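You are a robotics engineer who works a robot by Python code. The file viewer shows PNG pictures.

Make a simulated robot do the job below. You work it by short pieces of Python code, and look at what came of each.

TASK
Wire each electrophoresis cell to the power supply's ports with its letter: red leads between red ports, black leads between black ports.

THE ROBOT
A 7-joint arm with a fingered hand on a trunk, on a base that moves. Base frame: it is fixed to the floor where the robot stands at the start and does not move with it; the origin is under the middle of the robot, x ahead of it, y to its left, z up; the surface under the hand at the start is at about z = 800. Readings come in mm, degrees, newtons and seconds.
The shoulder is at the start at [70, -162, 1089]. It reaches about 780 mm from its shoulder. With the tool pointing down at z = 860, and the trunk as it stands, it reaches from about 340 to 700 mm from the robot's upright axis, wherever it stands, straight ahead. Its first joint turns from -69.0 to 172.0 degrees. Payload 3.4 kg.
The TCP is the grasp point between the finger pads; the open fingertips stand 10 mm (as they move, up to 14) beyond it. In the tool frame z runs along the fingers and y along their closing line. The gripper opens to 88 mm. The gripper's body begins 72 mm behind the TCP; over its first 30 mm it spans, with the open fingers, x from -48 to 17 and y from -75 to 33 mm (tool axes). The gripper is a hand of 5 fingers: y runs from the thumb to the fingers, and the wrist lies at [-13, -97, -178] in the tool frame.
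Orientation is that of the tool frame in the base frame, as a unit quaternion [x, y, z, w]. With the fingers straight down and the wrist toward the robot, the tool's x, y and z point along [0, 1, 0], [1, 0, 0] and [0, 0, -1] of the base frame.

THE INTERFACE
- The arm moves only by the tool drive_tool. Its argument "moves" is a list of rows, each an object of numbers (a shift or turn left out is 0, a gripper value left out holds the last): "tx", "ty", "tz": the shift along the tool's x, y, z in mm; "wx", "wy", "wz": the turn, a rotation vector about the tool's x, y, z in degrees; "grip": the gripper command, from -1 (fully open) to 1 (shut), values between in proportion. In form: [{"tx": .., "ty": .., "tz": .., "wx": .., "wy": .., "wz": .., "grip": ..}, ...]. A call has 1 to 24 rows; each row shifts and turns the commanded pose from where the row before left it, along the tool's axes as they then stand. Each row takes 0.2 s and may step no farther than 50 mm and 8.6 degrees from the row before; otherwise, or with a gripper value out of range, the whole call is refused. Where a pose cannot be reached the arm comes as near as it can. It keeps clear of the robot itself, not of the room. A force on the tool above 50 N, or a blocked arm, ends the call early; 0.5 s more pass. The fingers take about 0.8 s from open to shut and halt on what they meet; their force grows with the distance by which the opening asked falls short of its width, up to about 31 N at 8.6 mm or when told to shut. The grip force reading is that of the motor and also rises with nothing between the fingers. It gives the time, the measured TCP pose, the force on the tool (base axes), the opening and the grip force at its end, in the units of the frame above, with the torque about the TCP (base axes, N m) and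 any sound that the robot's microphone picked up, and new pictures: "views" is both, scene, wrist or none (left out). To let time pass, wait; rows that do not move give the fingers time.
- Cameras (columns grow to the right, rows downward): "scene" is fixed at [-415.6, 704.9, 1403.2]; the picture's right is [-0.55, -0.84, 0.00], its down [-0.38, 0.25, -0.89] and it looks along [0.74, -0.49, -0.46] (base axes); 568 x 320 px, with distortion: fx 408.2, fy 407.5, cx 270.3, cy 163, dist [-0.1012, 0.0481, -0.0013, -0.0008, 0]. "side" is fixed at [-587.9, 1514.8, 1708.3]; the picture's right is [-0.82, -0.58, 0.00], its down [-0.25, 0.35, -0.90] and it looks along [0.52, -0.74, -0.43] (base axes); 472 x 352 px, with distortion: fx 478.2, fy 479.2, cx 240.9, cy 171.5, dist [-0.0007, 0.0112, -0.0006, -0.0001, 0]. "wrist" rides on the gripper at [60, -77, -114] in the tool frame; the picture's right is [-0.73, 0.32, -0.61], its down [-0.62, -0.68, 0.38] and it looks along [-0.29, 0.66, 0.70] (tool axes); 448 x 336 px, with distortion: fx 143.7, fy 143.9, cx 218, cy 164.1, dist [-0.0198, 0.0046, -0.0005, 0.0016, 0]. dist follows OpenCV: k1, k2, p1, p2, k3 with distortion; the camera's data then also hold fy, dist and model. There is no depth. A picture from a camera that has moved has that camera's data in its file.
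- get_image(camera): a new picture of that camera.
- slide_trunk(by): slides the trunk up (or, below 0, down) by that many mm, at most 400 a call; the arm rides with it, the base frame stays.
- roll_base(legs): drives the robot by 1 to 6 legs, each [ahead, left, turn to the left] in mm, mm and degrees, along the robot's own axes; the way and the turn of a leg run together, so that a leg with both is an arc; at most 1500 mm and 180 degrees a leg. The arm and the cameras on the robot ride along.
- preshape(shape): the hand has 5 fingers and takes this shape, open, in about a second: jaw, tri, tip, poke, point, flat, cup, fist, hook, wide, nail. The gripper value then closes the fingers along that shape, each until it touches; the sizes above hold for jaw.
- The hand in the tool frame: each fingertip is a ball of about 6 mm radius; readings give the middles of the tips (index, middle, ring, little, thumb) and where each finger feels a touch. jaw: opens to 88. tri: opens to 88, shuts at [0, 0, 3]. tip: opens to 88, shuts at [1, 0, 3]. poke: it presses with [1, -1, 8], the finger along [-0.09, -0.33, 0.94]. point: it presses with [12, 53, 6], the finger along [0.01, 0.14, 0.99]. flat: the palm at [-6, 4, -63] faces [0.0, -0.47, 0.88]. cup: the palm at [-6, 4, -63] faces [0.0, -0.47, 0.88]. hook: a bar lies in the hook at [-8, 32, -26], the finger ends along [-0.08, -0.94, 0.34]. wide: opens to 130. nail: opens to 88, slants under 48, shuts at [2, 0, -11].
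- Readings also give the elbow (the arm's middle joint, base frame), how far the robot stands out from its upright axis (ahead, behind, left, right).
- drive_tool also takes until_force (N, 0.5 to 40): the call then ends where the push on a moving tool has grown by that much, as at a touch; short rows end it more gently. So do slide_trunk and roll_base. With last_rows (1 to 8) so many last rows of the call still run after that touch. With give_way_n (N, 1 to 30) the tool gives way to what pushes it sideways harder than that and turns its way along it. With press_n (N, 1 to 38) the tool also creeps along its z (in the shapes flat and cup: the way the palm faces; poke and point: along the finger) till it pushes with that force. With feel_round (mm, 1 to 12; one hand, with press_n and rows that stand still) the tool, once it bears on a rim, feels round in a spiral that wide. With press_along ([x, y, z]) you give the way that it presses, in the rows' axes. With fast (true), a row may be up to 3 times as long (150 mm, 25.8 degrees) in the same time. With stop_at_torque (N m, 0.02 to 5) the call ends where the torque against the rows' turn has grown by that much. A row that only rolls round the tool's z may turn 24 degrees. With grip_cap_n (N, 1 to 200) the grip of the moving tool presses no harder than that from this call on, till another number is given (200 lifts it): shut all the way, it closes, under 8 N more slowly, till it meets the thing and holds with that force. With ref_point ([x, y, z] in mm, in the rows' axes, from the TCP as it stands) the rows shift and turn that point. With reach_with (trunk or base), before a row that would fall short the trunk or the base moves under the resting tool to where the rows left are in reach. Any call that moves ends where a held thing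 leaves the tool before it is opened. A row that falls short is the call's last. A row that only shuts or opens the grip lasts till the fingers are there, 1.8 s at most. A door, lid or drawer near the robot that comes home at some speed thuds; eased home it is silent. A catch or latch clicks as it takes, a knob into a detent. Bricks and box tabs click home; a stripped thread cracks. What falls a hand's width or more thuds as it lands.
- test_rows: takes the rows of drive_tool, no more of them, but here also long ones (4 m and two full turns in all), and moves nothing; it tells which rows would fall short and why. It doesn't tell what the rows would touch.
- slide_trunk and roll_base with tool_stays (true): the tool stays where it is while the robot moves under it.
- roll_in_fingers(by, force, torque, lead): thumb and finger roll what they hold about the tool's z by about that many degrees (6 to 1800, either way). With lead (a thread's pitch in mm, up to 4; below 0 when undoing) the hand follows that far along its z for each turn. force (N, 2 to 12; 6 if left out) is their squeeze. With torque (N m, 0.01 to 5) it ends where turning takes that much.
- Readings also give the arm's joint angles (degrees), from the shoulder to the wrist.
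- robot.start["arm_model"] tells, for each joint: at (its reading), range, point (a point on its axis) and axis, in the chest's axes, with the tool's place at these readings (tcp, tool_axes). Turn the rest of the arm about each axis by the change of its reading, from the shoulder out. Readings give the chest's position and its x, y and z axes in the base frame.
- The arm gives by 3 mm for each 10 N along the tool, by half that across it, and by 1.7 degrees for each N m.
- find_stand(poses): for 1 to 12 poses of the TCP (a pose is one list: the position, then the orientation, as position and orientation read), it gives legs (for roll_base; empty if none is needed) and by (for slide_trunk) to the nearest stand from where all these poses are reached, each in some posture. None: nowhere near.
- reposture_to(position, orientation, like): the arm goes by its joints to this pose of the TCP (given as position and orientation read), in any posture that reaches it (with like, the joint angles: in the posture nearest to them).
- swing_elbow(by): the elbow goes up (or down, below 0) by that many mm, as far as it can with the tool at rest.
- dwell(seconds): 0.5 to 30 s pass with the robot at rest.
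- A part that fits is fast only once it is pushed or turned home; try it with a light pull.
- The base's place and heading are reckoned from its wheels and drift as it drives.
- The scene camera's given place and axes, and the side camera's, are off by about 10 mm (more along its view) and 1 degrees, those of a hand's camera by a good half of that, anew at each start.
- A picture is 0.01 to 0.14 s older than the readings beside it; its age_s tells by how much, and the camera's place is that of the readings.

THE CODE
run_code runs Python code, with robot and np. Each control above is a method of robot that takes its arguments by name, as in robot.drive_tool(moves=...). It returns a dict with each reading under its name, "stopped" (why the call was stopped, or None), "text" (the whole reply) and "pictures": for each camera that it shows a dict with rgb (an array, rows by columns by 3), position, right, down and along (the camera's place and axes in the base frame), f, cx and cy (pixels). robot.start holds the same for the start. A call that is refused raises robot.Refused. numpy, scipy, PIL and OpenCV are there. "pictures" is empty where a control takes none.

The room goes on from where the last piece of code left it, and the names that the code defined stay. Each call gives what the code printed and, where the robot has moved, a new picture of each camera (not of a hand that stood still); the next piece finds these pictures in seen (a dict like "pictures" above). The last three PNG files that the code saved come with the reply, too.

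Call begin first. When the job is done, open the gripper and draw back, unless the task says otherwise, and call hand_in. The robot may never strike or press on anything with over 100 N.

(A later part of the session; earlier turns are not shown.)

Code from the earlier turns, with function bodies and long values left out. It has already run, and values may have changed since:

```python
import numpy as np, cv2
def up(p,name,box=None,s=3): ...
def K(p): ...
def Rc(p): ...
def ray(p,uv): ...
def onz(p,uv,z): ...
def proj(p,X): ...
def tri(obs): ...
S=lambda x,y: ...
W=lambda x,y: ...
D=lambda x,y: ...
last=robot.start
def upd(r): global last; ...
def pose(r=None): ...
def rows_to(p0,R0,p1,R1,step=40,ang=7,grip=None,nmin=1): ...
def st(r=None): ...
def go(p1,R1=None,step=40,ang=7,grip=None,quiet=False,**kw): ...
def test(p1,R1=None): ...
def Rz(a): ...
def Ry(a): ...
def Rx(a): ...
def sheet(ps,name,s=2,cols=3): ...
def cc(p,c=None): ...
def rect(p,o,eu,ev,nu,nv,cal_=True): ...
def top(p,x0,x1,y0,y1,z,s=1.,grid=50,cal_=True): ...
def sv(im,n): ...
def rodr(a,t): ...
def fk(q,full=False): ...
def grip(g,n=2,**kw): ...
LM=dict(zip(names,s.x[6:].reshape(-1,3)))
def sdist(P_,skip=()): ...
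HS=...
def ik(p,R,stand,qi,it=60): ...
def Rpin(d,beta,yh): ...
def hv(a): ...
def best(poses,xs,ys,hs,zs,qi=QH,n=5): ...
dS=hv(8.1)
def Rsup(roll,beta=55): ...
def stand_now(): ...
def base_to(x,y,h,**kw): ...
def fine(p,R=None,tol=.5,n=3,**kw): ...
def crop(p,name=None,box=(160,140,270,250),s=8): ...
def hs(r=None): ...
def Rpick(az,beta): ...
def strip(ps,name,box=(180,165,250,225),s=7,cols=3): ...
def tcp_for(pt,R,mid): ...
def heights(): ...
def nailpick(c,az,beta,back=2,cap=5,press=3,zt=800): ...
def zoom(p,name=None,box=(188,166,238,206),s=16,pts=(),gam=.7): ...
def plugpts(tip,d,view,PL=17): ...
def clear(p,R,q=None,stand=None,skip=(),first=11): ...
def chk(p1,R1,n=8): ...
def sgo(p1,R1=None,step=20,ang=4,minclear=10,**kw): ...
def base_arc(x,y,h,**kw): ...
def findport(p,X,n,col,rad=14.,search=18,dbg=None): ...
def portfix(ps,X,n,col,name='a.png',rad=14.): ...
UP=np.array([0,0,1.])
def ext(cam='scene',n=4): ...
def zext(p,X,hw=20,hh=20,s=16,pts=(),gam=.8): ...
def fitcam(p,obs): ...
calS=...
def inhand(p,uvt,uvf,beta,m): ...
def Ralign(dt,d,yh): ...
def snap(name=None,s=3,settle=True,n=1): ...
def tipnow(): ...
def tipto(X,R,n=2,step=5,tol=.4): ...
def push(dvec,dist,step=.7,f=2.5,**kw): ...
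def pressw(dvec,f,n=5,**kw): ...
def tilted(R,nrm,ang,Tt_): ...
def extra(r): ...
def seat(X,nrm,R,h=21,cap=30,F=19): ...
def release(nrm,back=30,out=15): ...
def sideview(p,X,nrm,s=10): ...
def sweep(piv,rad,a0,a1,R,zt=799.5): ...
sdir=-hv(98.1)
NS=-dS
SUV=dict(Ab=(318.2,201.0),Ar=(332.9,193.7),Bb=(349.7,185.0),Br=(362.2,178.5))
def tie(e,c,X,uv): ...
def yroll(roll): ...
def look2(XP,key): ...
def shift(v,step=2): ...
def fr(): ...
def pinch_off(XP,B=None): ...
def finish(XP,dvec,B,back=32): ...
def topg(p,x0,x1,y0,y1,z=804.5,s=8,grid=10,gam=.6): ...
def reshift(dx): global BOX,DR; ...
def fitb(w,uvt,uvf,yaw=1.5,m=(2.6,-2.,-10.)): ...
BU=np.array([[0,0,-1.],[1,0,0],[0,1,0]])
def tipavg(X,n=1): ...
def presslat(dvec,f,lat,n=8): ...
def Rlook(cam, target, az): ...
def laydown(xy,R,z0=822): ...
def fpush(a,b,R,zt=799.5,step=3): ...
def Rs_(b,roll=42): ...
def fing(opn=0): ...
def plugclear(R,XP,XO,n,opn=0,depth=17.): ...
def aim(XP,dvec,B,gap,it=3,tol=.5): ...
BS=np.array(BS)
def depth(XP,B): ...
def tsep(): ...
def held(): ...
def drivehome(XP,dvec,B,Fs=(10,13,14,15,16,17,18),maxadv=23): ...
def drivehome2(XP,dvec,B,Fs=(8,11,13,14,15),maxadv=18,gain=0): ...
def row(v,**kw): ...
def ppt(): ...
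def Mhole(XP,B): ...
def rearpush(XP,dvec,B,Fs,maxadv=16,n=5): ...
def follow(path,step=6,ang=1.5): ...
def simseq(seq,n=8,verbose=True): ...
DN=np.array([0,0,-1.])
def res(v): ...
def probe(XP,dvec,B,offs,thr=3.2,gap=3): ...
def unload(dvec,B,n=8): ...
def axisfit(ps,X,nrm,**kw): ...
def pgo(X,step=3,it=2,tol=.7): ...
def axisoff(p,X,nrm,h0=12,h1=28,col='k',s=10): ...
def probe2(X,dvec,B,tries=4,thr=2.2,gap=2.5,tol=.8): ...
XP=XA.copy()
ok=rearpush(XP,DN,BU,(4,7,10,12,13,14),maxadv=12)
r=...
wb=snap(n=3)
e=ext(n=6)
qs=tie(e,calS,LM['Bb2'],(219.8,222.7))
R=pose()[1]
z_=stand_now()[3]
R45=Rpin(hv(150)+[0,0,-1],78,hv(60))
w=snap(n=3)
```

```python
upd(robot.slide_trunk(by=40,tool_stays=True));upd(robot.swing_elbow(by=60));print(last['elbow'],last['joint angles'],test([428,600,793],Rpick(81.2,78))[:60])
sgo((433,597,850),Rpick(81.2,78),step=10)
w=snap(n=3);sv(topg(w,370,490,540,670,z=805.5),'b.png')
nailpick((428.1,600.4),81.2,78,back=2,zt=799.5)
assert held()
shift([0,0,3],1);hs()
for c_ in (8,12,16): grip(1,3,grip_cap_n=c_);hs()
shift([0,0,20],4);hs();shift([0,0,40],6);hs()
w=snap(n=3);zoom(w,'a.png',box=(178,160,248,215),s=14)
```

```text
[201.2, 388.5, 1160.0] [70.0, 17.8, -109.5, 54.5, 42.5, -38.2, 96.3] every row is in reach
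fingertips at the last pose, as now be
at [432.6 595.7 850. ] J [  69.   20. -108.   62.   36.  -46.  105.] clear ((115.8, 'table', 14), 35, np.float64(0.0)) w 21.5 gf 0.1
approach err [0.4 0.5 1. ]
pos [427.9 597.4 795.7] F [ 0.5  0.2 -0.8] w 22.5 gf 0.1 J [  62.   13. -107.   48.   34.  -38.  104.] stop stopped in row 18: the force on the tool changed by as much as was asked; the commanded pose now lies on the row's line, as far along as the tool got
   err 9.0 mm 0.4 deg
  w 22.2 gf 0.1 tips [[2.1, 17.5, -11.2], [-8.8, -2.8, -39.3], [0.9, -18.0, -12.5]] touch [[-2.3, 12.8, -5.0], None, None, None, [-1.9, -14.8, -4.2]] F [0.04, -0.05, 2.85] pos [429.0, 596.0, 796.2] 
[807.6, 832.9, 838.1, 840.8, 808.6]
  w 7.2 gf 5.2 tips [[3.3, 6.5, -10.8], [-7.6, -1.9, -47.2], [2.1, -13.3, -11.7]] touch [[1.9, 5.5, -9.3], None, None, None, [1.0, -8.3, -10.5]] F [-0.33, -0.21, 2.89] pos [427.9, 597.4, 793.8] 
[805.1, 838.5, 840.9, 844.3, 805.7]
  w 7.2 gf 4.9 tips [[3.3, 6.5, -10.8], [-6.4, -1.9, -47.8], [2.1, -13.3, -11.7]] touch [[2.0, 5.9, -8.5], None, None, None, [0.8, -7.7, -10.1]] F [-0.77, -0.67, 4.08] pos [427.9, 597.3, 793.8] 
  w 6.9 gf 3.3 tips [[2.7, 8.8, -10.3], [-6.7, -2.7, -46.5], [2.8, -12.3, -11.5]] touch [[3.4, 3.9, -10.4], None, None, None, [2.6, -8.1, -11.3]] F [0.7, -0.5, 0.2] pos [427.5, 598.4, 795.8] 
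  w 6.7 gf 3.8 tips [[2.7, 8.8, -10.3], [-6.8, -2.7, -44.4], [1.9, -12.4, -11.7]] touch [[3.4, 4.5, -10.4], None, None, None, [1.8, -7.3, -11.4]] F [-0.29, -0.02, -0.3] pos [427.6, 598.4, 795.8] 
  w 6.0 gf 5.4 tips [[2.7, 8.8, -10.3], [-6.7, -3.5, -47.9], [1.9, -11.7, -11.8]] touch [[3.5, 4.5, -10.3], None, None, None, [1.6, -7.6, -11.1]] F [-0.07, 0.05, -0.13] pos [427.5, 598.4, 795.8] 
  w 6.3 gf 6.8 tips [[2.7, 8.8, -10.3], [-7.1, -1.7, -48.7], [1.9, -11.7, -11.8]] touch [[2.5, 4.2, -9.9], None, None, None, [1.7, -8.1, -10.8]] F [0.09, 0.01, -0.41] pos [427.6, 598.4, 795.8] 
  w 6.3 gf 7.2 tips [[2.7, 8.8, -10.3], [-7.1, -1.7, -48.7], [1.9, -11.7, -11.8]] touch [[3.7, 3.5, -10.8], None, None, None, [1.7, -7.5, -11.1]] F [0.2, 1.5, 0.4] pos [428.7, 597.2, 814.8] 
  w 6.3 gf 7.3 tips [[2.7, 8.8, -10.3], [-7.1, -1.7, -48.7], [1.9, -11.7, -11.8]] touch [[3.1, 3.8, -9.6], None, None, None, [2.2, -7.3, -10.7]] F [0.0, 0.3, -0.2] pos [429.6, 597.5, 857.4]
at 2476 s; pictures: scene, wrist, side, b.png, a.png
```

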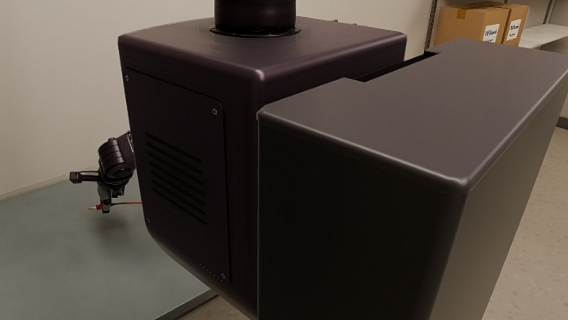

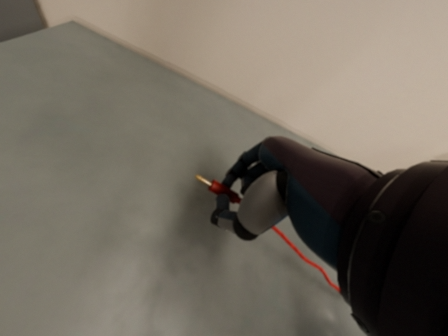

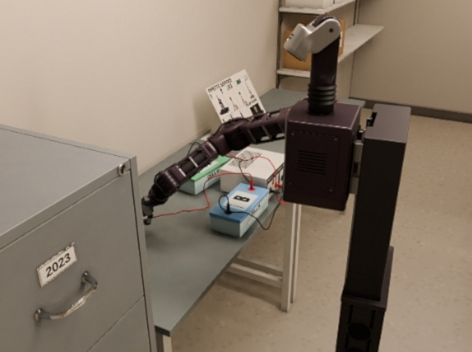

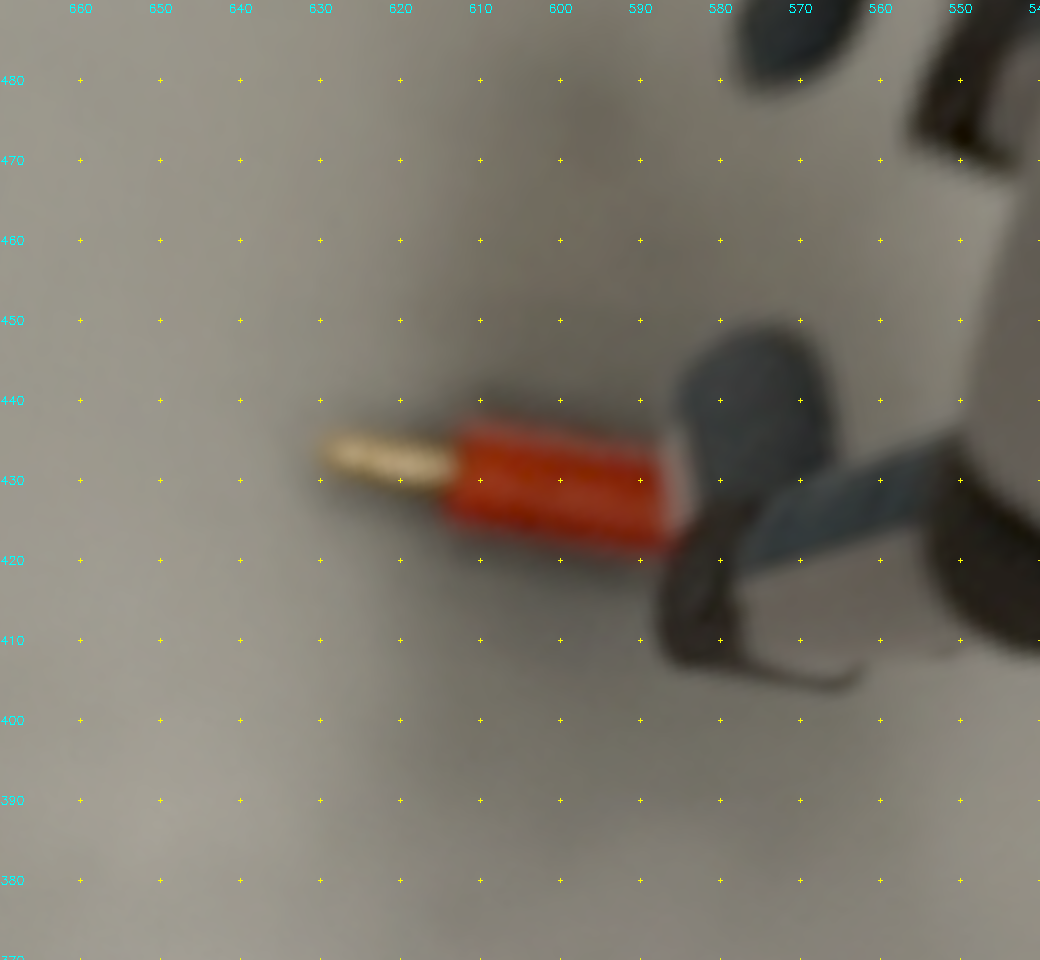

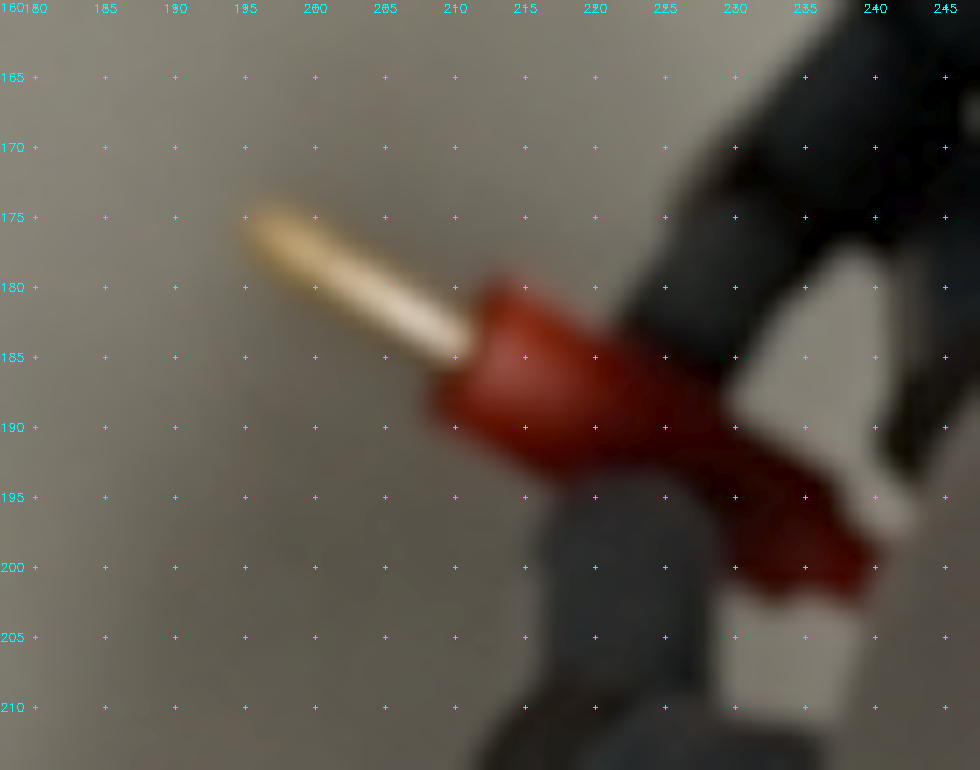

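```python
s0=stand_now();print(s0);RS=Rs_(78,0)
seqr=[((470,520,1030),Rpick(75,78),s0),((470,520,1200),Rpick(75,78),(*s0[:3],1448)),((480,420,1290),Rpick(65,78),(*s0[:3],1448)),((170,190,1290),Rpick(50,78),(-490,460,0,1448)),((150,190,1260),Rpick(28,78),(-490,460,0,1448)),((10,-10,1260),Rpick(28,78),(-630,260,0,1448)),((10,-10,1100),Rpick(28,78),(-630,260,0,1290)),((10,-40,930),RS,(-630,260,0,1290)),((150,-50,930),RS,(-490,250,0,1290)),((150,-50,850),RS,(-400,230,0,1290)),((228,-44,832),RS,(-400,230,0,1290))]
simseq(seqr)
print([np.linalg.norm(np.array(p_)-[250,215,917]).round() for p_,_,_ in seqr])
```

```text
(-198.2, 519.5, 15.1, 1271.9)
[ 470.  520. 1030.] [-198.2  519.5   15.1 1271.9] err 0.0 margin 22 dq 3 [  90.   37. -105.   81.   54.  -59.   93.] (144.7, 'table', 14)
[ 470.  520. 1200.] [-198.2  519.5   15.1 1448. ] err 0.0 margin 22 dq 1 [  92.   36. -110.   80.   56.  -56.   96.] (287.2, 'cellB', 15)
[ 480.  420. 1290.] [-198.2  519.5   15.1 1448. ] err 0.0 margin 19 dq 2 [ 107.   47. -115.   84.   66.  -62.   90.] (291.9, 'wall', 14)
[ 170.  190. 1290.] [-490.  460.    0. 1448.] err 0.0 margin 19 dq 2 [ 105.   41. -115.   73.   70.  -59.   86.] (341.2, 'wall', 14)
[ 150.  190. 1260.] [-490.  460.    0. 1448.] err 0.0 margin 12 dq 4 [ 107.   36. -124.   76.   69.  -69.  114.] (432.6, 'ps', 14)
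[  10.  -10. 1260.] [-630.  260.    0. 1448.] err 0.0 margin 13 dq 1 [ 107.   35. -126.   76.   70.  -68.  114.] (436.3, 'ps', 14)
[  10.  -10. 1100.] [-630.  260.    0. 1290.] err 0.0 margin 13 dq 0 [ 107.   35. -126.   76.   69.  -68.  115.] (365.5, 'ps', 14)
[ 10. -40. 930.] [-630.  260.    0. 1290.] err 0.0 margin 14 dq 6 [  81.   24. -121.   48.   65.  -64.  128.] (231.2, 'ps', 17)
[150. -50. 930.] [-490.  250.    0. 1290.] err 0.0 margin 16 dq 1 [  80.   25. -118.   48.   63.  -65.  128.] (147.8, 'ps', 14)
[150. -50. 850.] [-400.  230.    0. 1290.] err 0.0 margin 12 dq 4 [  73.   32. -120.   71.   49.  -69.  151.] (77.3, 'ps', 17)
[228. -44. 832.] [-400.  230.    0. 1290.] err 1.0 margin 10 dq 20 [  62.    8. -108.   12.   59.  -54.  117.] (27.8, 'ps', 14)
[np.float64(393.0), np.float64(471.0), np.float64(484.0), np.float64(382.0), np.float64(358.0), np.float64(475.0), np.float64(376.0), np.float64(350.0), np.float64(284.0), np.float64(291.0), np.float64(273.0)]
at 2476 s; pictures: none, as the robot has not moved
```

```python
sgo((460,520,1010),Rpick(75,78),step=10,ang=3,until_force=3);assert held()
upd(robot.slide_trunk(by=1445-stand_now()[3],until_force=4));hs();assert held() and not last['stopped']
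sgo((480,400,1300),Rpick(65,78),step=10,ang=3,until_force=3);assert held()
e2=ext('side',3);up(e2,'a.png',(100,0,330,260),4)
base_arc(-490,460,0,until_force=3);hs();assert held()
e2=ext('side',3);up(e2,'b.png',(150,0,380,260),4);print(stand_now(),pose()[0])
```

```text
pos [ 457.   517.9 1009.2] F [-0.1 -1.  -0.3] w 5.9 gf 7.1 J [  86.   38. -102.   84.   49.  -61.   96.] stop None
   err 3.7 mm 0.3 deg
at [ 457.   517.9 1009.2] J [  86.   38. -102.   84.   49.  -61.   96.] clear ((142.2, 'table', 14), 22, np.float64(0.0)) w 5.9 gf 7.1
  w 6.4 gf 7.0 tips [[2.7, 6.8, -9.2], [-7.1, -1.7, -48.7], [1.7, -11.7, -10.6]] touch [[3.1, 3.8, -10.4], None, None, None, [1.7, -7.9, -10.5]] F [-0.3, 0.6, -0.7] pos [458.5, 519.0, 1180.9] 
at [ 477.9  399.1 1299.1] J [ 96.  52. -96.  86.  60. -70.  84.] clear ((301.1, 'wall', 14), 16, np.float64(0.0)) w 6.1 gf 7.3
base [-489.7, 457.6, 0.2] None tcp [134.2, 169.7, 1298.8] w 5.3
  w 5.3 gf 7.0 tips [[2.7, 6.8, -9.2], [-7.1, -1.7, -48.7], [3.6, -12.9, -10.8]] touch [[3.3, 3.3, -10.0], None, None, None, [3.6, -8.2, -9.9]] F [-0.9, -0.8, -0.5] pos [134.2, 169.7, 1298.8] 
(-489.7, 457.6, 0.2, 1451.4) [ 134.2  169.7 1298.8]
at 2510 s; pictures: scene, wrist, side, a.png, b.png
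```

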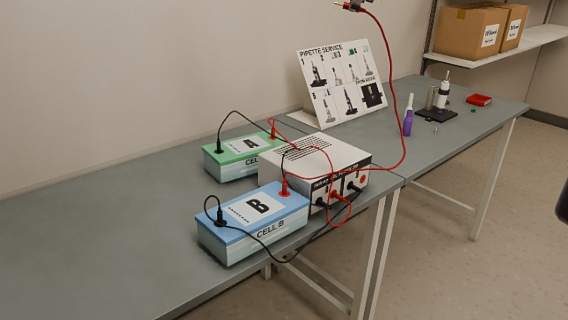

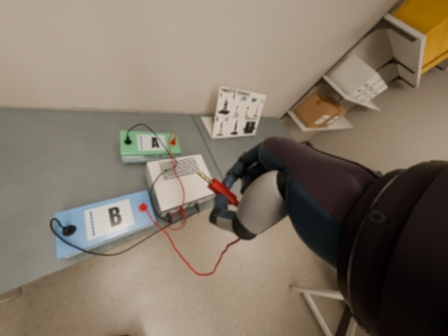

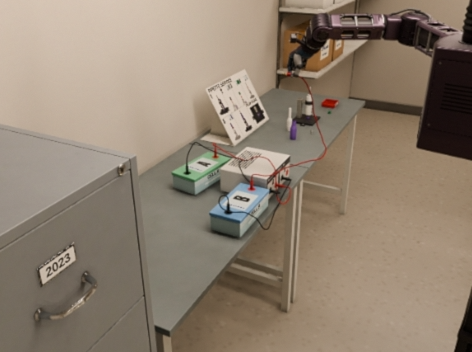

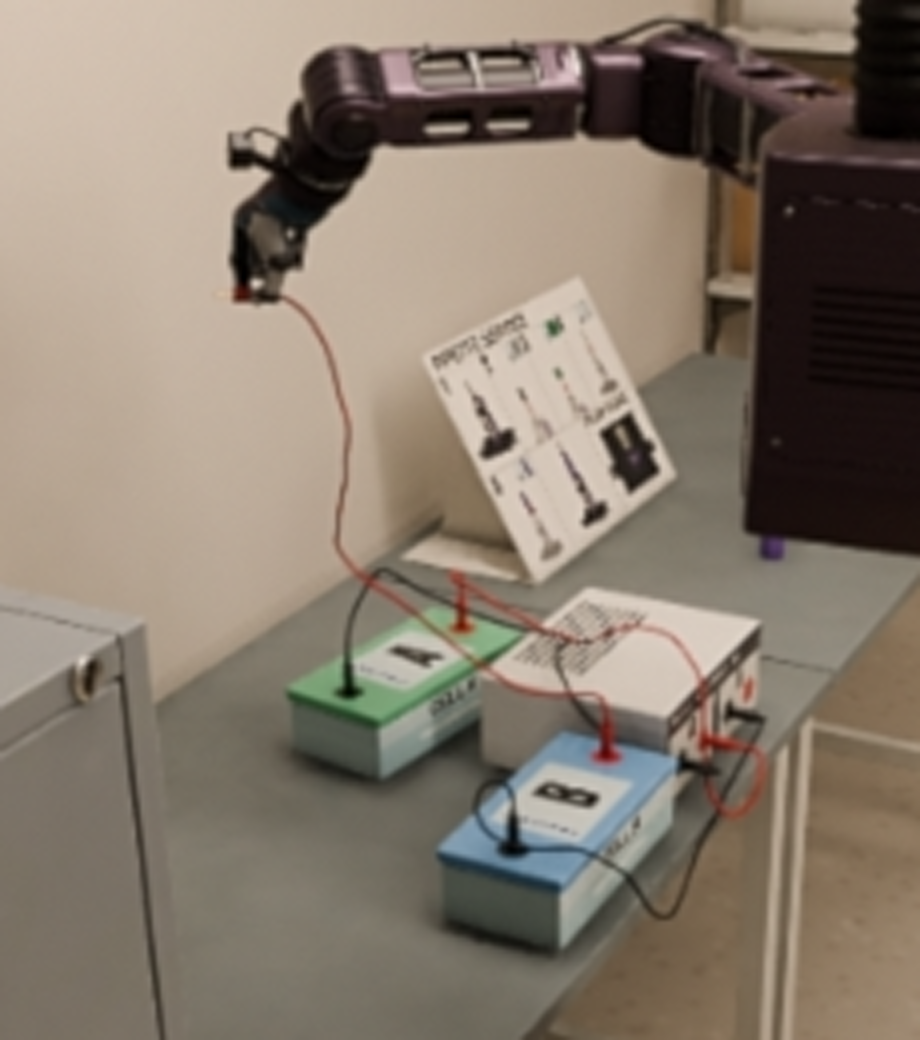

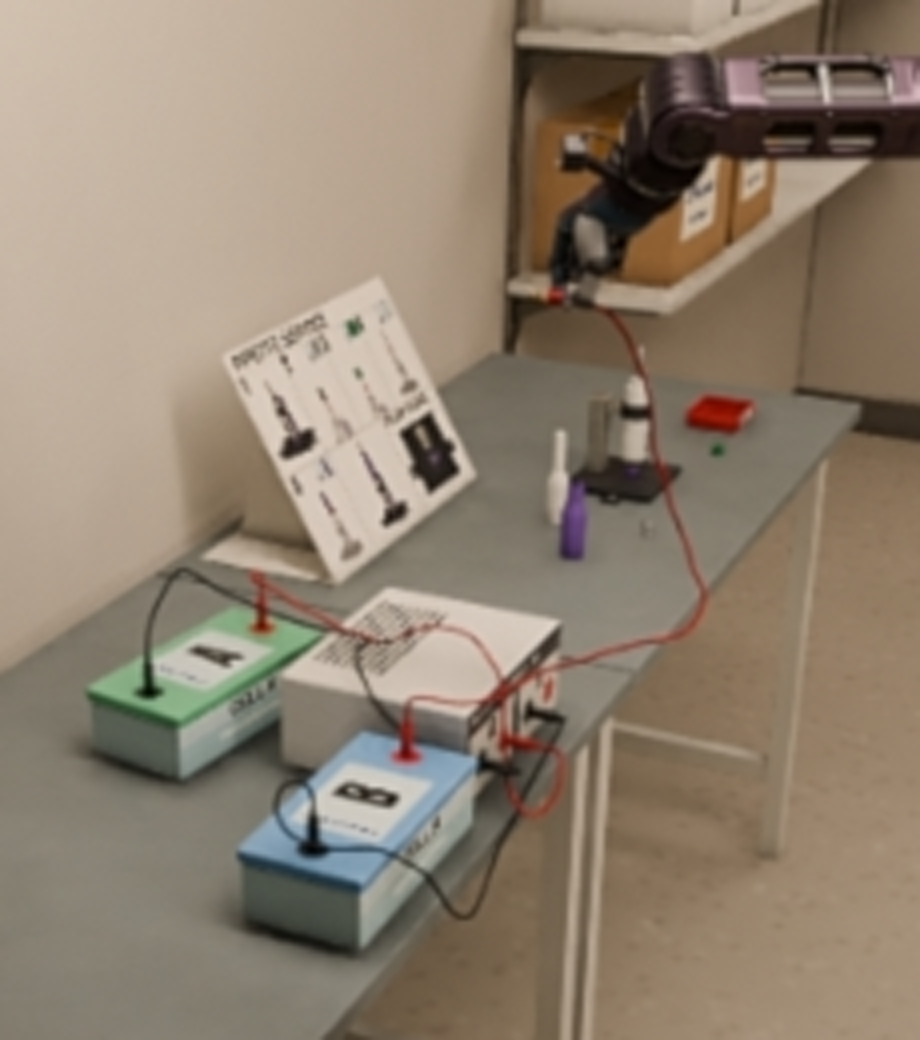

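```python
sgo((135,150,1230),Rpick(25,78),step=8,ang=3,until_force=3);assert held()
base_arc(-530,290,0,until_force=3);hs();assert held()
upd(robot.slide_trunk(by=1280-stand_now()[3],until_force=3));hs();assert held() and not last['stopped']
sgo((95,-45,930),Rs_(78,4),step=8,ang=3,until_force=3);assert held()
base_arc(-470,270,0,until_force=3);hs();assert held()
base_arc(-390,228,0,tool_stays=True);hs()
e2=ext('side',3);up(e2,'a.png',(170,100,380,280),5)
e=ext(n=3);up(e,'b.png',(170,100,470,300),4)
w=snap(n=3);up(w,'c.png',None,2);print(stand_now())
```

```text
at [ 135.1  150.  1230.8] J [  98.   44. -113.   80.   58.  -74.  114.] clear ((407.0, 'ps', 14), 11, np.float64(0.0)) w 6.4 gf 7.0
base [-528.1, 295.0, -0.2] None tcp [93.2, -15.1, 1229.6] w 5.3
  w 5.3 gf 7.4 tips [[2.9, 7.7, -9.5], [-7.1, -1.7, -48.7], [1.9, -11.9, -11.9]] touch [[3.3, 3.8, -9.6], None, None, None, [2.8, -7.8, -9.9]] F [0.9, -0.4, 0.1] pos [93.2, -15.1, 1229.6] 
  w 5.6 gf 6.8 tips [[3.8, 7.2, -10.0], [-7.1, -1.7, -48.7], [1.9, -11.9, -11.9]] touch [[4.5, 4.4, -10.3], None, None, None, [3.2, -8.0, -9.4]] F [-0.1, 0.4, -0.2] pos [93.5, -15.9, 1063.4] 
at [ 95.1 -45.7 930. ] J [  78.   34. -110.   55.   59.  -66.  124.] clear ((178.4, 'ps', 17), 10, np.float64(0.0)) w 5.6 gf 7.1
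base [-474.7, 269.9, 0.4] None tcp [153.2, -67.9, 930.3] w 5.1
  w 5.1 gf 7.5 tips [[2.8, 7.2, -9.8], [-7.1, -1.7, -48.7], [1.7, -12.6, -11.1]] touch [[2.7, 3.6, -10.0], None, None, None, [1.9, -7.8, -9.9]] F [-0.4, 0.4, -0.8] pos [153.2, -67.9, 930.3] 
base [-384.9, 227.2, -0.0] None tcp [153.6, -68.6, 930.5] w 5.1
  w 5.1 gf 7.5 tips [[2.8, 7.2, -9.8], [-7.1, -1.7, -48.7], [1.7, -12.6, -11.1]] touch [[3.6, 4.2, -9.6], None, None, None, [1.6, -7.9, -10.3]] F [0.0, -1.0, -0.7] pos [153.6, -68.6, 930.5] 
(-385.0, 227.3, -0.0, 1286.7)
at 2540 s; pictures: scene, wrist, side, a.png, b.png, c.png
```

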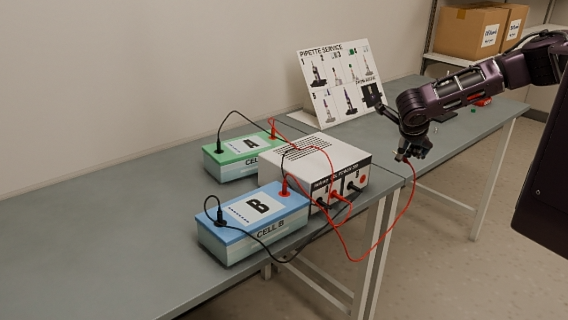

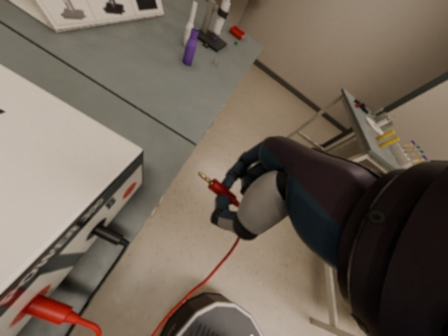

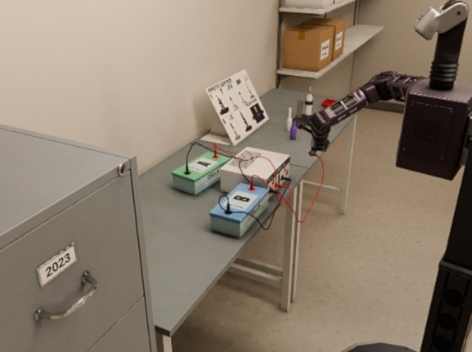

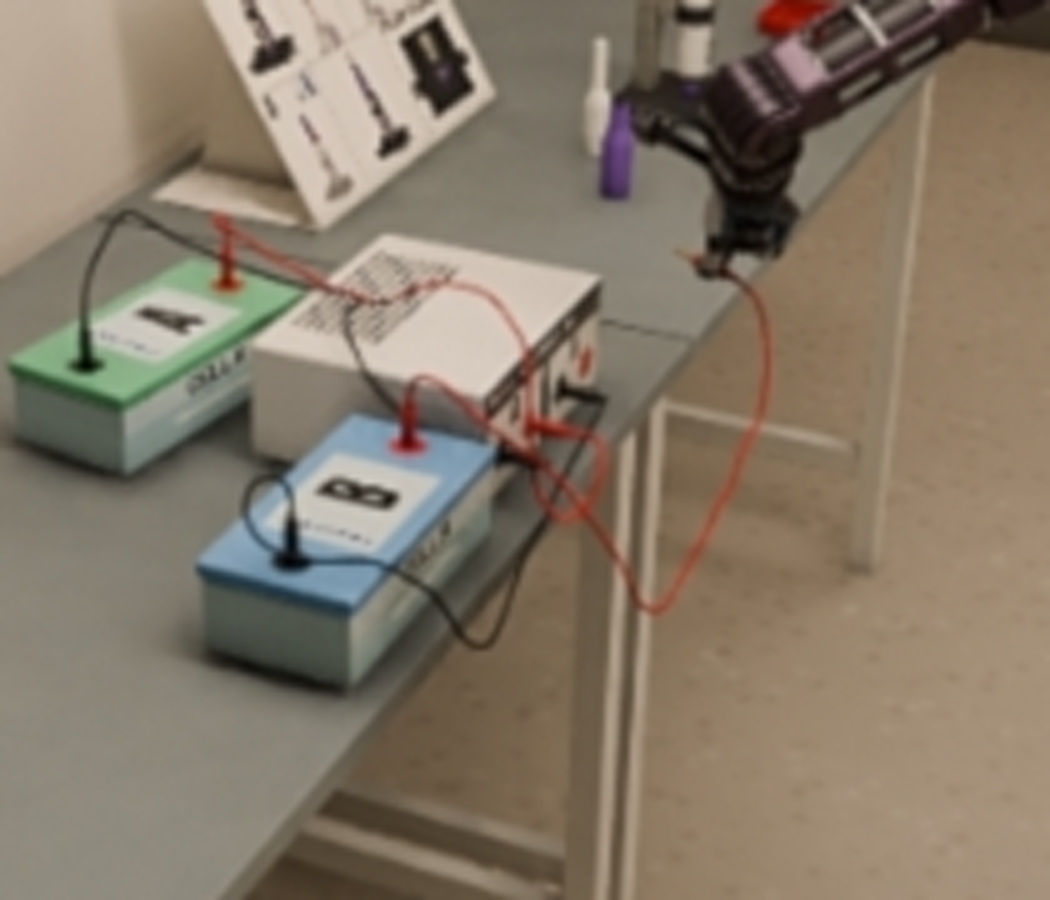

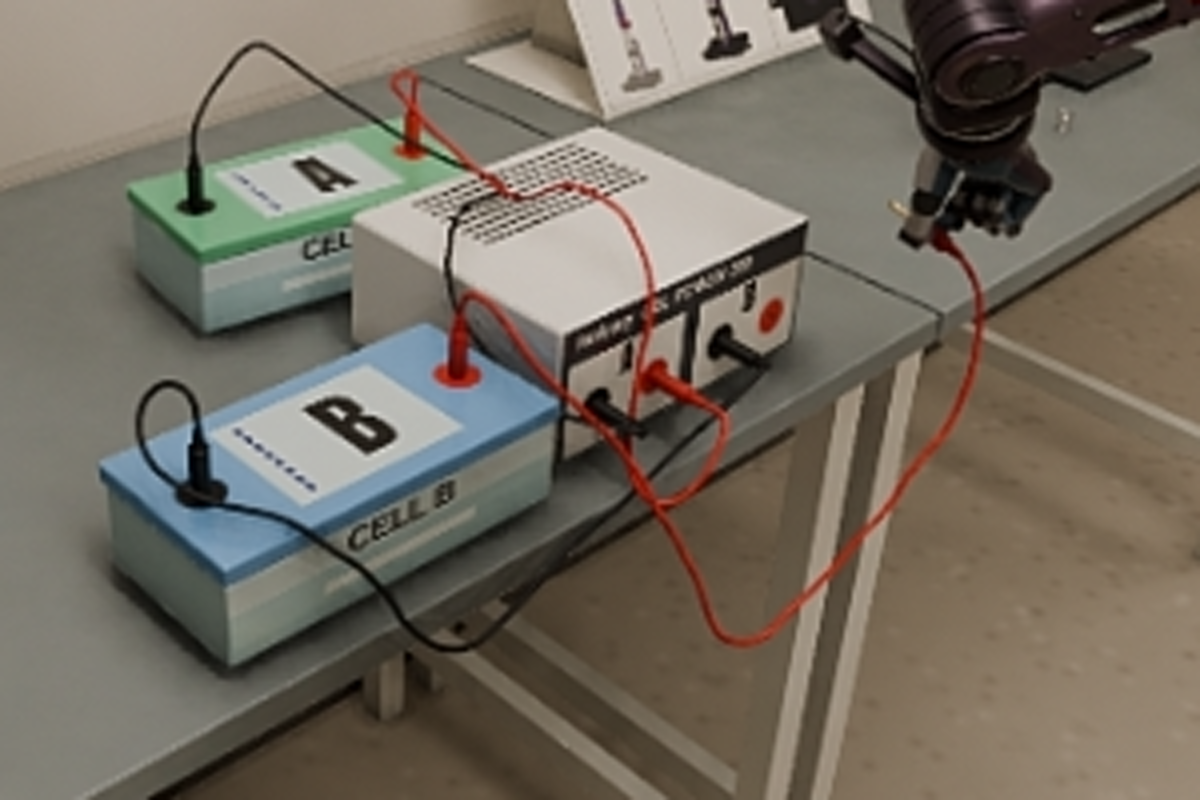

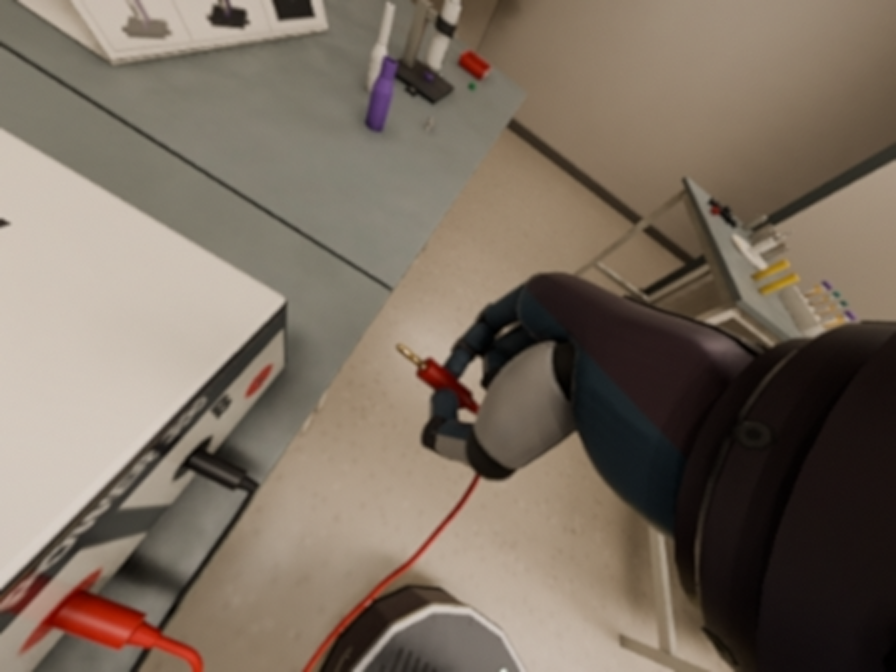

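```python
RS=Rs_(88,6);ps=[]
for p_ in [(135,-40,855),(125,-75,838),(155,-60,832)]:
    sgo(p_,RS,step=8,ang=2,until_force=3);ps.append(snap(n=3))
XS=portfix(ps,[248.7,-39.5,840.5],NS,'r');hs()
zoom(ps[-1],'b.png',box=(178,160,248,215),s=14)
e=ext(n=8);zoom(e,'c.png',(350,165,410,210),16)
```

```text
at [134.7 -40.3 856.6] J [  74.   35. -116.   76.   58.  -74.  140.] clear ((75.8, 'ps', 17), 6, np.float64(0.0)) w 5.1 gf 7.2
at [125.1 -77.  835.8] J [  72.   38. -117.   73.   57.  -69.  138.] clear ((71.2, 'ps', 17), 9, np.float64(0.0)) w 5.1 gf 7.0
at [155.2 -57.3 833.1] J [  70.   32. -115.   63.   59.  -68.  133.] clear ((47.4, 'ps', 17), 13, np.float64(0.0)) w 5.0 gf 7.9
  on plane [248.4 -37.5 835.4] r 13.6 n 90 res 0.12
  on plane [247.9 -34.2 839. ] r 13.2 n 90 res 0.06
  on plane [248.5 -38.3 833.9] r 13.8 n 90 res 0.10
  triangulated [244.1 -32.6 845.8] [0.3 0.3 0.5]
  w 5.0 gf 7.3 tips [[2.8, 7.2, -9.8], [-7.1, -1.7, -48.7], [1.7, -12.6, -11.1]] touch [[2.6, 3.8, -10.1], None, None, None, [0.7, -7.7, -9.5]] F [-0.08, 0.17, -0.18] pos [155.1, -57.8, 833.1]
at 2550 s; pictures: scene, wrist, side, a.png, b.png, c.png
```

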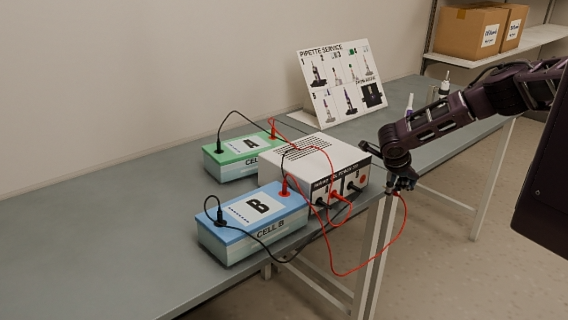

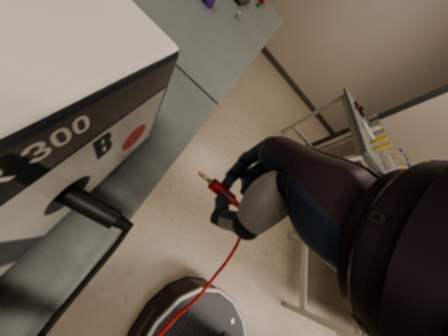

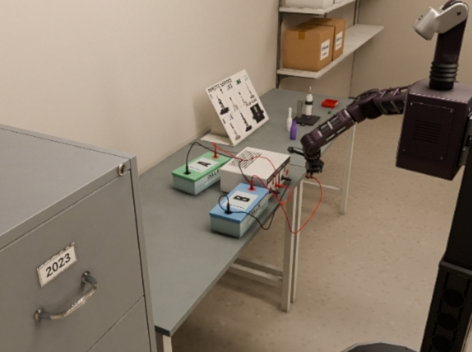

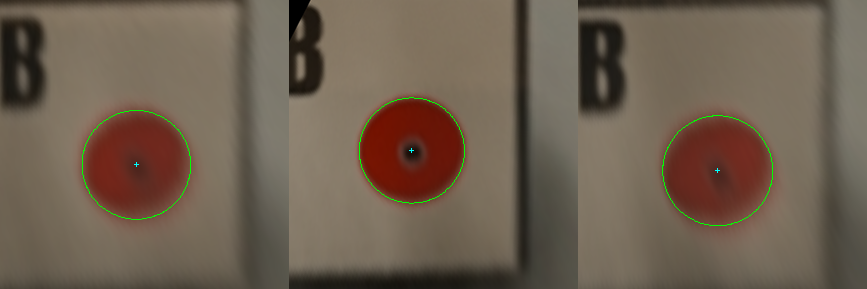

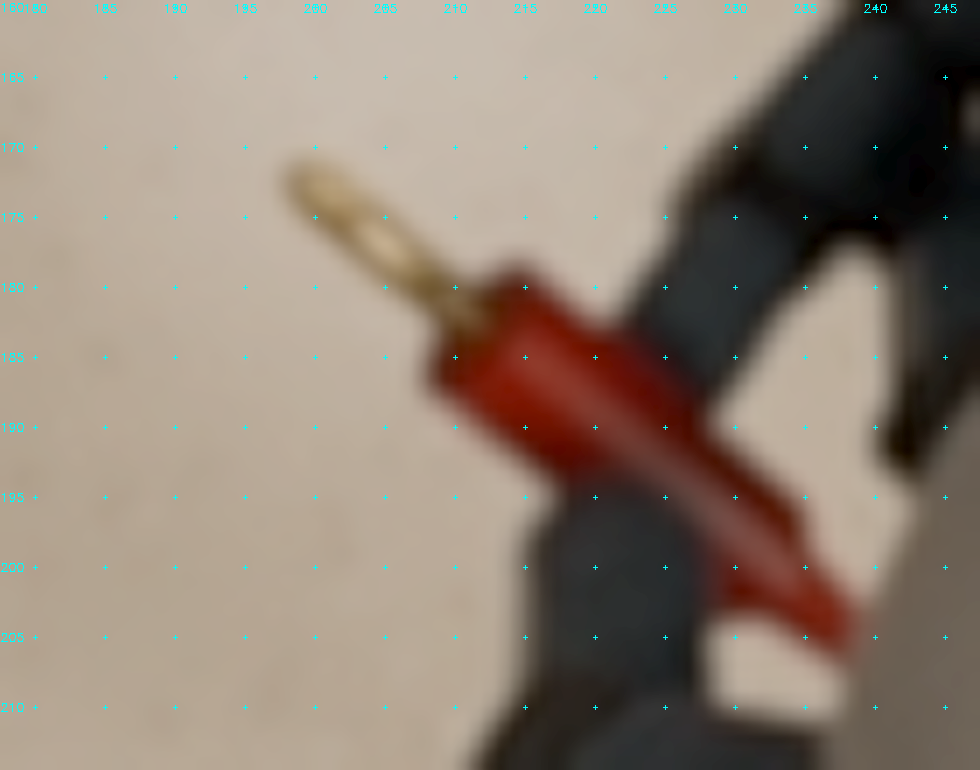

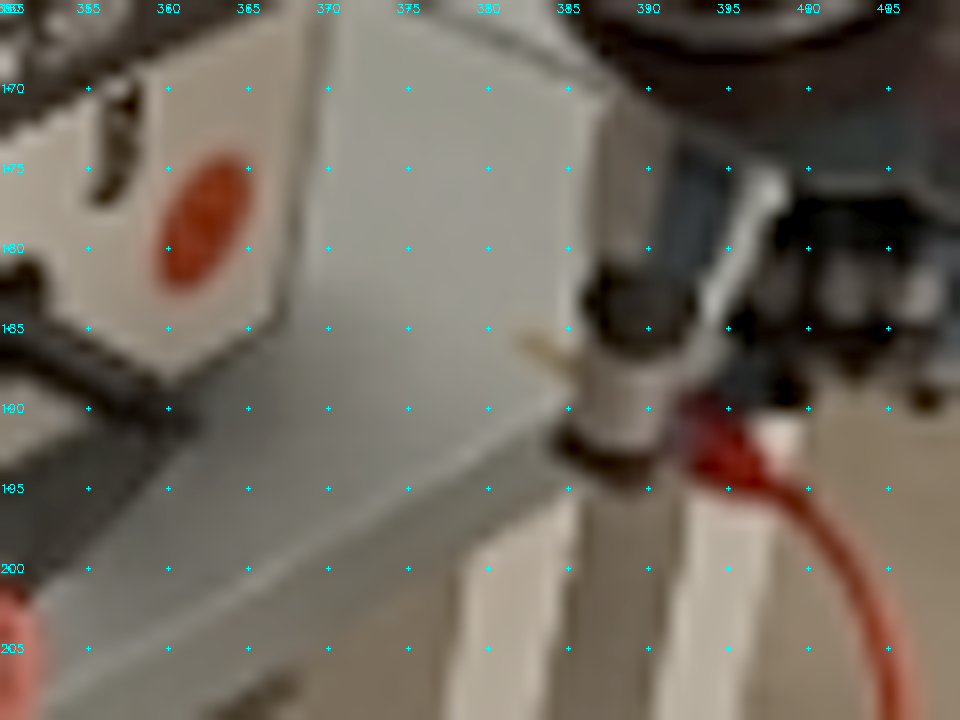

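```python
pp=[onz(cc(p),findport(p,XS,NS,'r')[1],841.) for p in ps];print(np.array(pp))
XP=np.mean(pp,0);w=ps[-1]
qs=tie(e,calS,XP,SUV['Br']);Tw,er=tri([(cc(w),(198.2,171.2)),(qs,(382.0,185.6))]);T1=w['R'].T@(Tw-w['tcp']);print('tri tip',T1,er)
for y_ in (-2,0,1.5,4): fitb(w,(198.2,171.2),(211.5,182.6),y_)
T0,d0,b0=fitb(w,(198.2,171.2),(211.5,182.6),1.5)
RS=Ralign(d0,dS,yroll(6))
for g in (15,0,-10):
    p_=XP-dS*g-RS@T0;Pw=HS[:,:3]@RS.T+p_;print(g,p_,'to face',((XP-Pw)@dS-HS[:,3]).round(0),'z',(Pw[:,2]-HS[:,3]).round(0))
    q,e_,m=ik(p_,RS,stand_now(),np.array(last['joint angles']));print(e_,m,q.round())
```

```text
[[245.9 -34.8 841. ]
 [246.7 -33.6 841. ]
 [246.  -35.4 841. ]]
tri tip [36.3 -1.3 -7.3] [0.1 0.1]
beta 97.0 [ 37.8  -5.2 -12.9] {'yaw': -2.1, 'pin': 17.3, 'front': 18.1, 'off': -2.4}
beta 94.0 [ 37.3  -3.8 -11. ] {'yaw': 0.1, 'pin': 17.1, 'front': 17.5, 'off': -2.4}
beta 92.0 [36.9 -2.9 -9.8] {'yaw': 1.6, 'pin': 17.0, 'front': 17.2, 'off': -2.4}
beta 88.5 [36.3 -1.4 -7.7] {'yaw': 4.2, 'pin': 16.9, 'front': 16.8, 'off': -2.4}
beta 92.0 [36.9 -2.9 -9.8] {'yaw': 1.6, 'pin': 17.0, 'front': 17.2, 'off': -2.4}
15 [195.  -45.  832.1] to face [ 41.  35.  30.  28.  49.  50.  64.  65.  79.  77.  77.  44.  39.  32.  31.  19.  17. -40.] z [834. 850. 874. 896. 849. 851. 854. 856. 862. 865. 896. 840. 865. 886. 904. 925. 975. 940.]
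3.347702477488889e-13 15.852574353154068 [  68.   19. -115.   36.   71.  -65.  114.]
0 [209.8 -42.9 832.1] to face [ 26.  20.  15.  13.  34.  35.  49.  50.  64.  62.  62.  29.  24.  17.  16.   4.   2. -55.] z [834. 850. 874. 896. 849. 851. 854. 856. 862. 865. 896. 840. 865. 886. 904. 925. 975. 940.]
0.23310331211806443 9.712495675367105 [  64.    9. -107.   12.   70.  -63.  100.]
-10 [219.7 -41.5 832.1] to face [ 16.  10.   5.   3.  24.  25.  39.  40.  54.  52.  52.  19.  14.   7.   6.  -6.  -8. -65.] z [834. 850. 874. 896. 849. 851. 854. 856. 862. 865. 896. 840. 865. 886. 904. 925. 975. 940.]
12.686366357831888 0.10216337673804432 [  62.    4. -111.    2.   77.  -61.   94.]
at 2550 s; pictures: none, as the robot has not moved
```

```python
base_arc(-355,222,0,tool_stays=True)
Tt,dt,inf=inhand(w,(198.2,171.2),(211.5,182.6),90,(2.6,-2.,-10.));print(Tt,inf)
RS=Ralign(dt,dS,yroll(6));ps=[]
for p_ in [(135,-78,836),(140,-55,832),(165,-55,832)]:
    sgo(p_,RS,step=8,ang=2,until_force=3);ps.append(snap(n=3))
XS=portfix(ps,XP,NS,'r',name='c.png')
pp=[onz(cc(p),findport(p,XS,NS,'r')[1],841.) for p in ps];print(np.array(pp));XP=np.mean(pp,0)
sgo(XP-dS*28-RS@Tt,RS,step=6,ang=2,until_force=3)
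w,qs=look2(XP,'Br');hs()
```

```text
base [-356.7, 217.0, -0.1] None tcp [154.1, -57.9, 834.1] w 5.0
[36.6 -2.1 -8.6] {'yaw': 3.1, 'pin': 16.9, 'front': 17.0, 'off': -2.4}
at [135.3 -79.  833.9] J [  72.   40. -118.   78.   54.  -69.  139.] clear ((51.1, 'ps', 17), 11, np.float64(0.0)) w 5.0 gf 7.4
at [140.4 -54.8 833.2] J [  72.   36. -117.   77.   55.  -72.  140.] clear ((53.9, 'ps', 17), 12, np.float64(0.0)) w 5.0 gf 6.4
at [164.6 -55.  832.1] J [  71.   34. -116.   69.   57.  -70.  135.] clear ((41.4, 'ps', 17), 10, np.float64(0.0)) w 5.0 gf 7.2
  on plane [246.  -33.1 843. ] r 12.7 n 90 res 0.07
  on plane [245.9 -32.7 841.8] r 13.0 n 90 res 0.18
  on plane [245.7 -31.  847.7] r 13.4 n 90 res 0.36
  triangulated [247.4 -34.2 839.9] [0.3 0.6 0.7]
[[247.  -33.6 841. ]
 [246.3 -33.1 841. ]
 [247.6 -34.4 841. ]]
at [183.4 -44.7 832.4] J [  71.   29. -116.   63.   60.  -68.  131.] clear ((37.0, 'ps', 17), 12, np.float64(0.0)) w 5.0 gf 7.5
tip-port (along,right,up) [-28.6  -2.4   1.3] pred [[198.2038100917023, 171.20463027275719], [174.93851032007848, 148.97758373230084]] [[370.11524517533354, 182.53530685251746]]
  w 5.0 gf 7.4 tips [[2.8, 7.2, -9.8], [-7.1, -1.7, -48.7], [1.7, -12.6, -11.1]] touch [[2.7, 3.9, -10.0], None, None, None, [2.8, -8.1, -10.6]] F [0.28, 0.23, -0.27] pos [183.6, -44.7, 832.6]
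at 2559 s; pictures: scene, wrist, side, c.png, a.png
```

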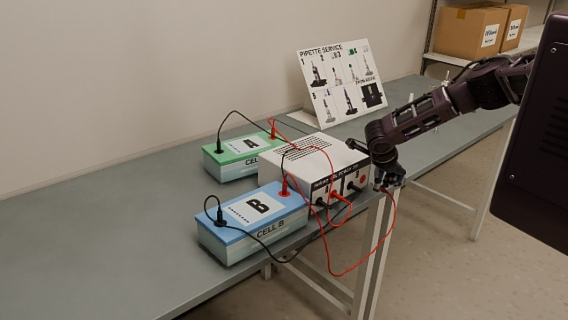

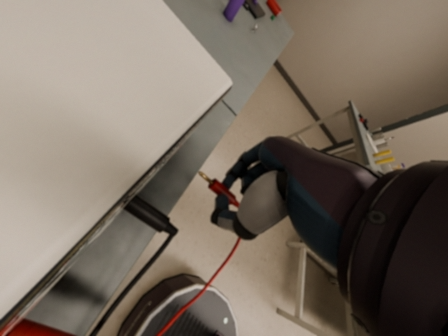

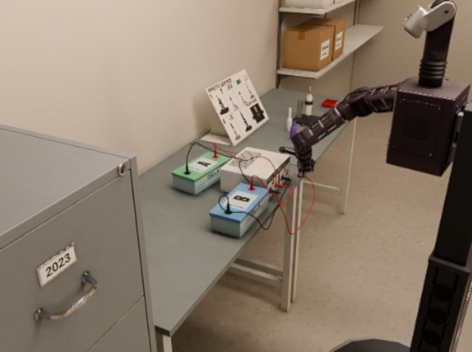

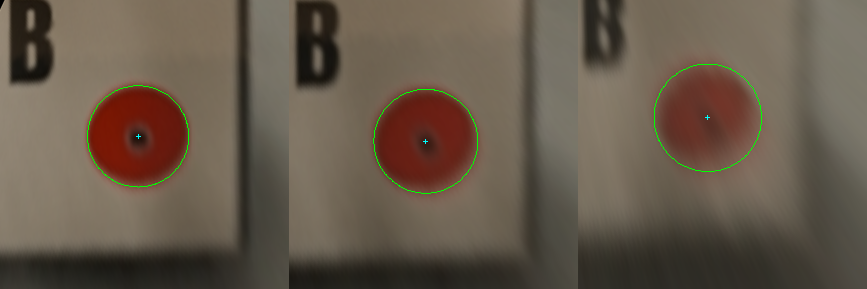

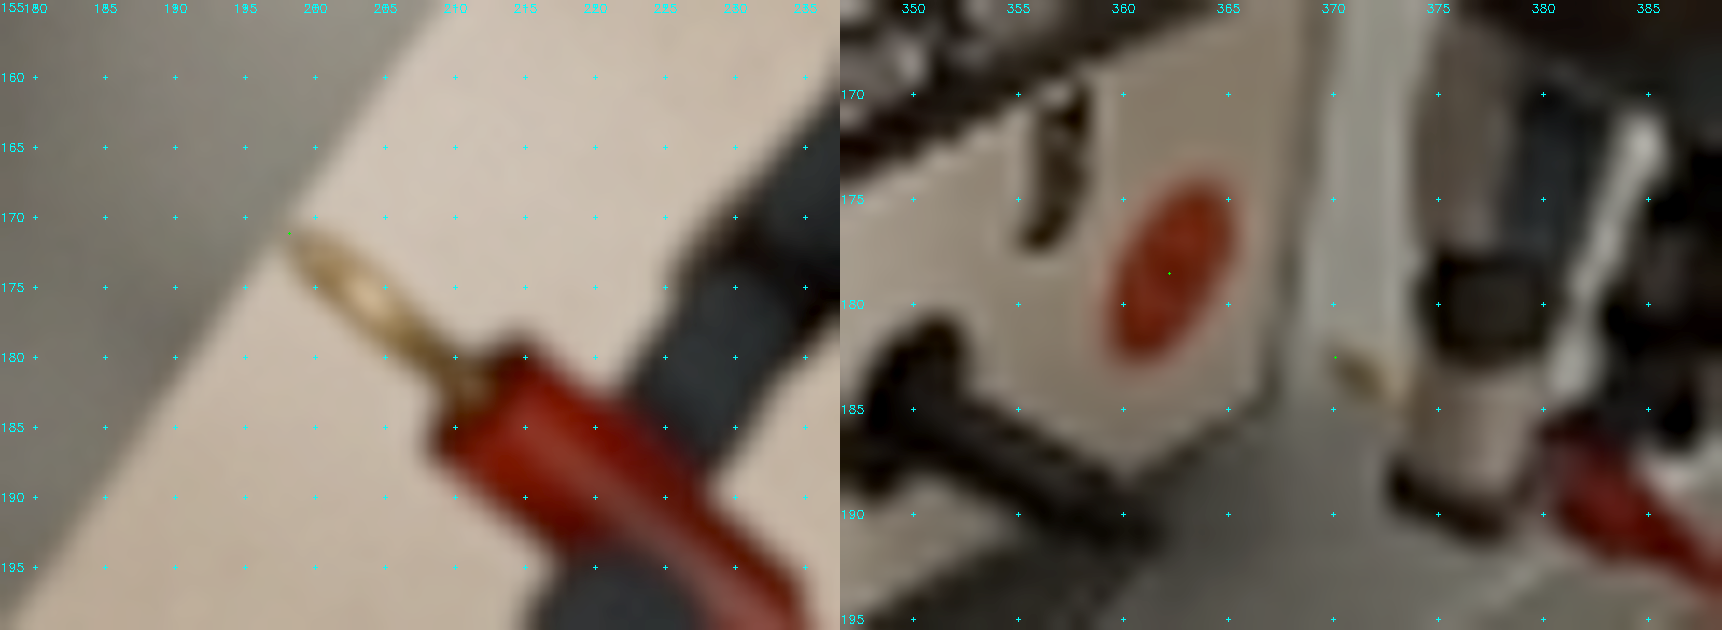

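```python
aim(XP,dS,BS,7)
ok=probe2(XP-sdir*.4,dS,BS,tries=3,thr=2.6,gap=3);print(ok)
if ok:
    for f in (2,3):
        r=pressw(dS,f,5);print(f,(BS@(tipnow()-XP)).round(1),(BS@np.array(r['mean force'])).round(1),r['width'],r['gripper_force'],r['touch'][0],r['touch'][4],extra(r))
w,qs=look2(XP,'Br');hs()
```

```text
tip [-7.4 -1.1  0.9]
from [-1.1 -0.5  0.4] -> [ 0.4 -1.3  0.8] F [-1.7  0.8 -0.7] w 5.0 thumb [2.4, -11.0, -11.9]
from [-1.6  0.3  0.3] -> [ 4.   0.3 -0. ] F [-1.2  1.4 -0.8] w 4.8 thumb [2.9, -11.6, -10.7]
True
2 [ 4.4  0.3 -0.1] [-1.3 -0.3  0.3] 4.8 7.4 [2.2, 3.5, -9.0] [1.9, -7.8, -9.7] []
3 [ 6.4  0.1 -0.4] [-2.2  0.3 -0.2] 4.2 15.2 [1.5, 2.8, -9.2] [2.1, -7.5, -9.2] []
tip-port (along,right,up) [ 4.9 -1.1  0.4] pred [[198.20938829583721, 171.1970130490649], [202.47734551089331, 173.88157722037397]] [[360.57544478399586, 177.82733886121244]]
  w 4.1 gf 15.9 tips [[2.9, 6.9, -9.8], [-7.1, -1.7, -48.7], [2.4, -11.6, -10.2]] touch [[2.0, 2.6, -7.9], None, None, None, [1.6, -8.0, -8.3]] F [-2.22, -0.61, 0.43] pos [217.7, -41.3, 831.8]
at 2584 s; pictures: scene, wrist, side, a.png
```

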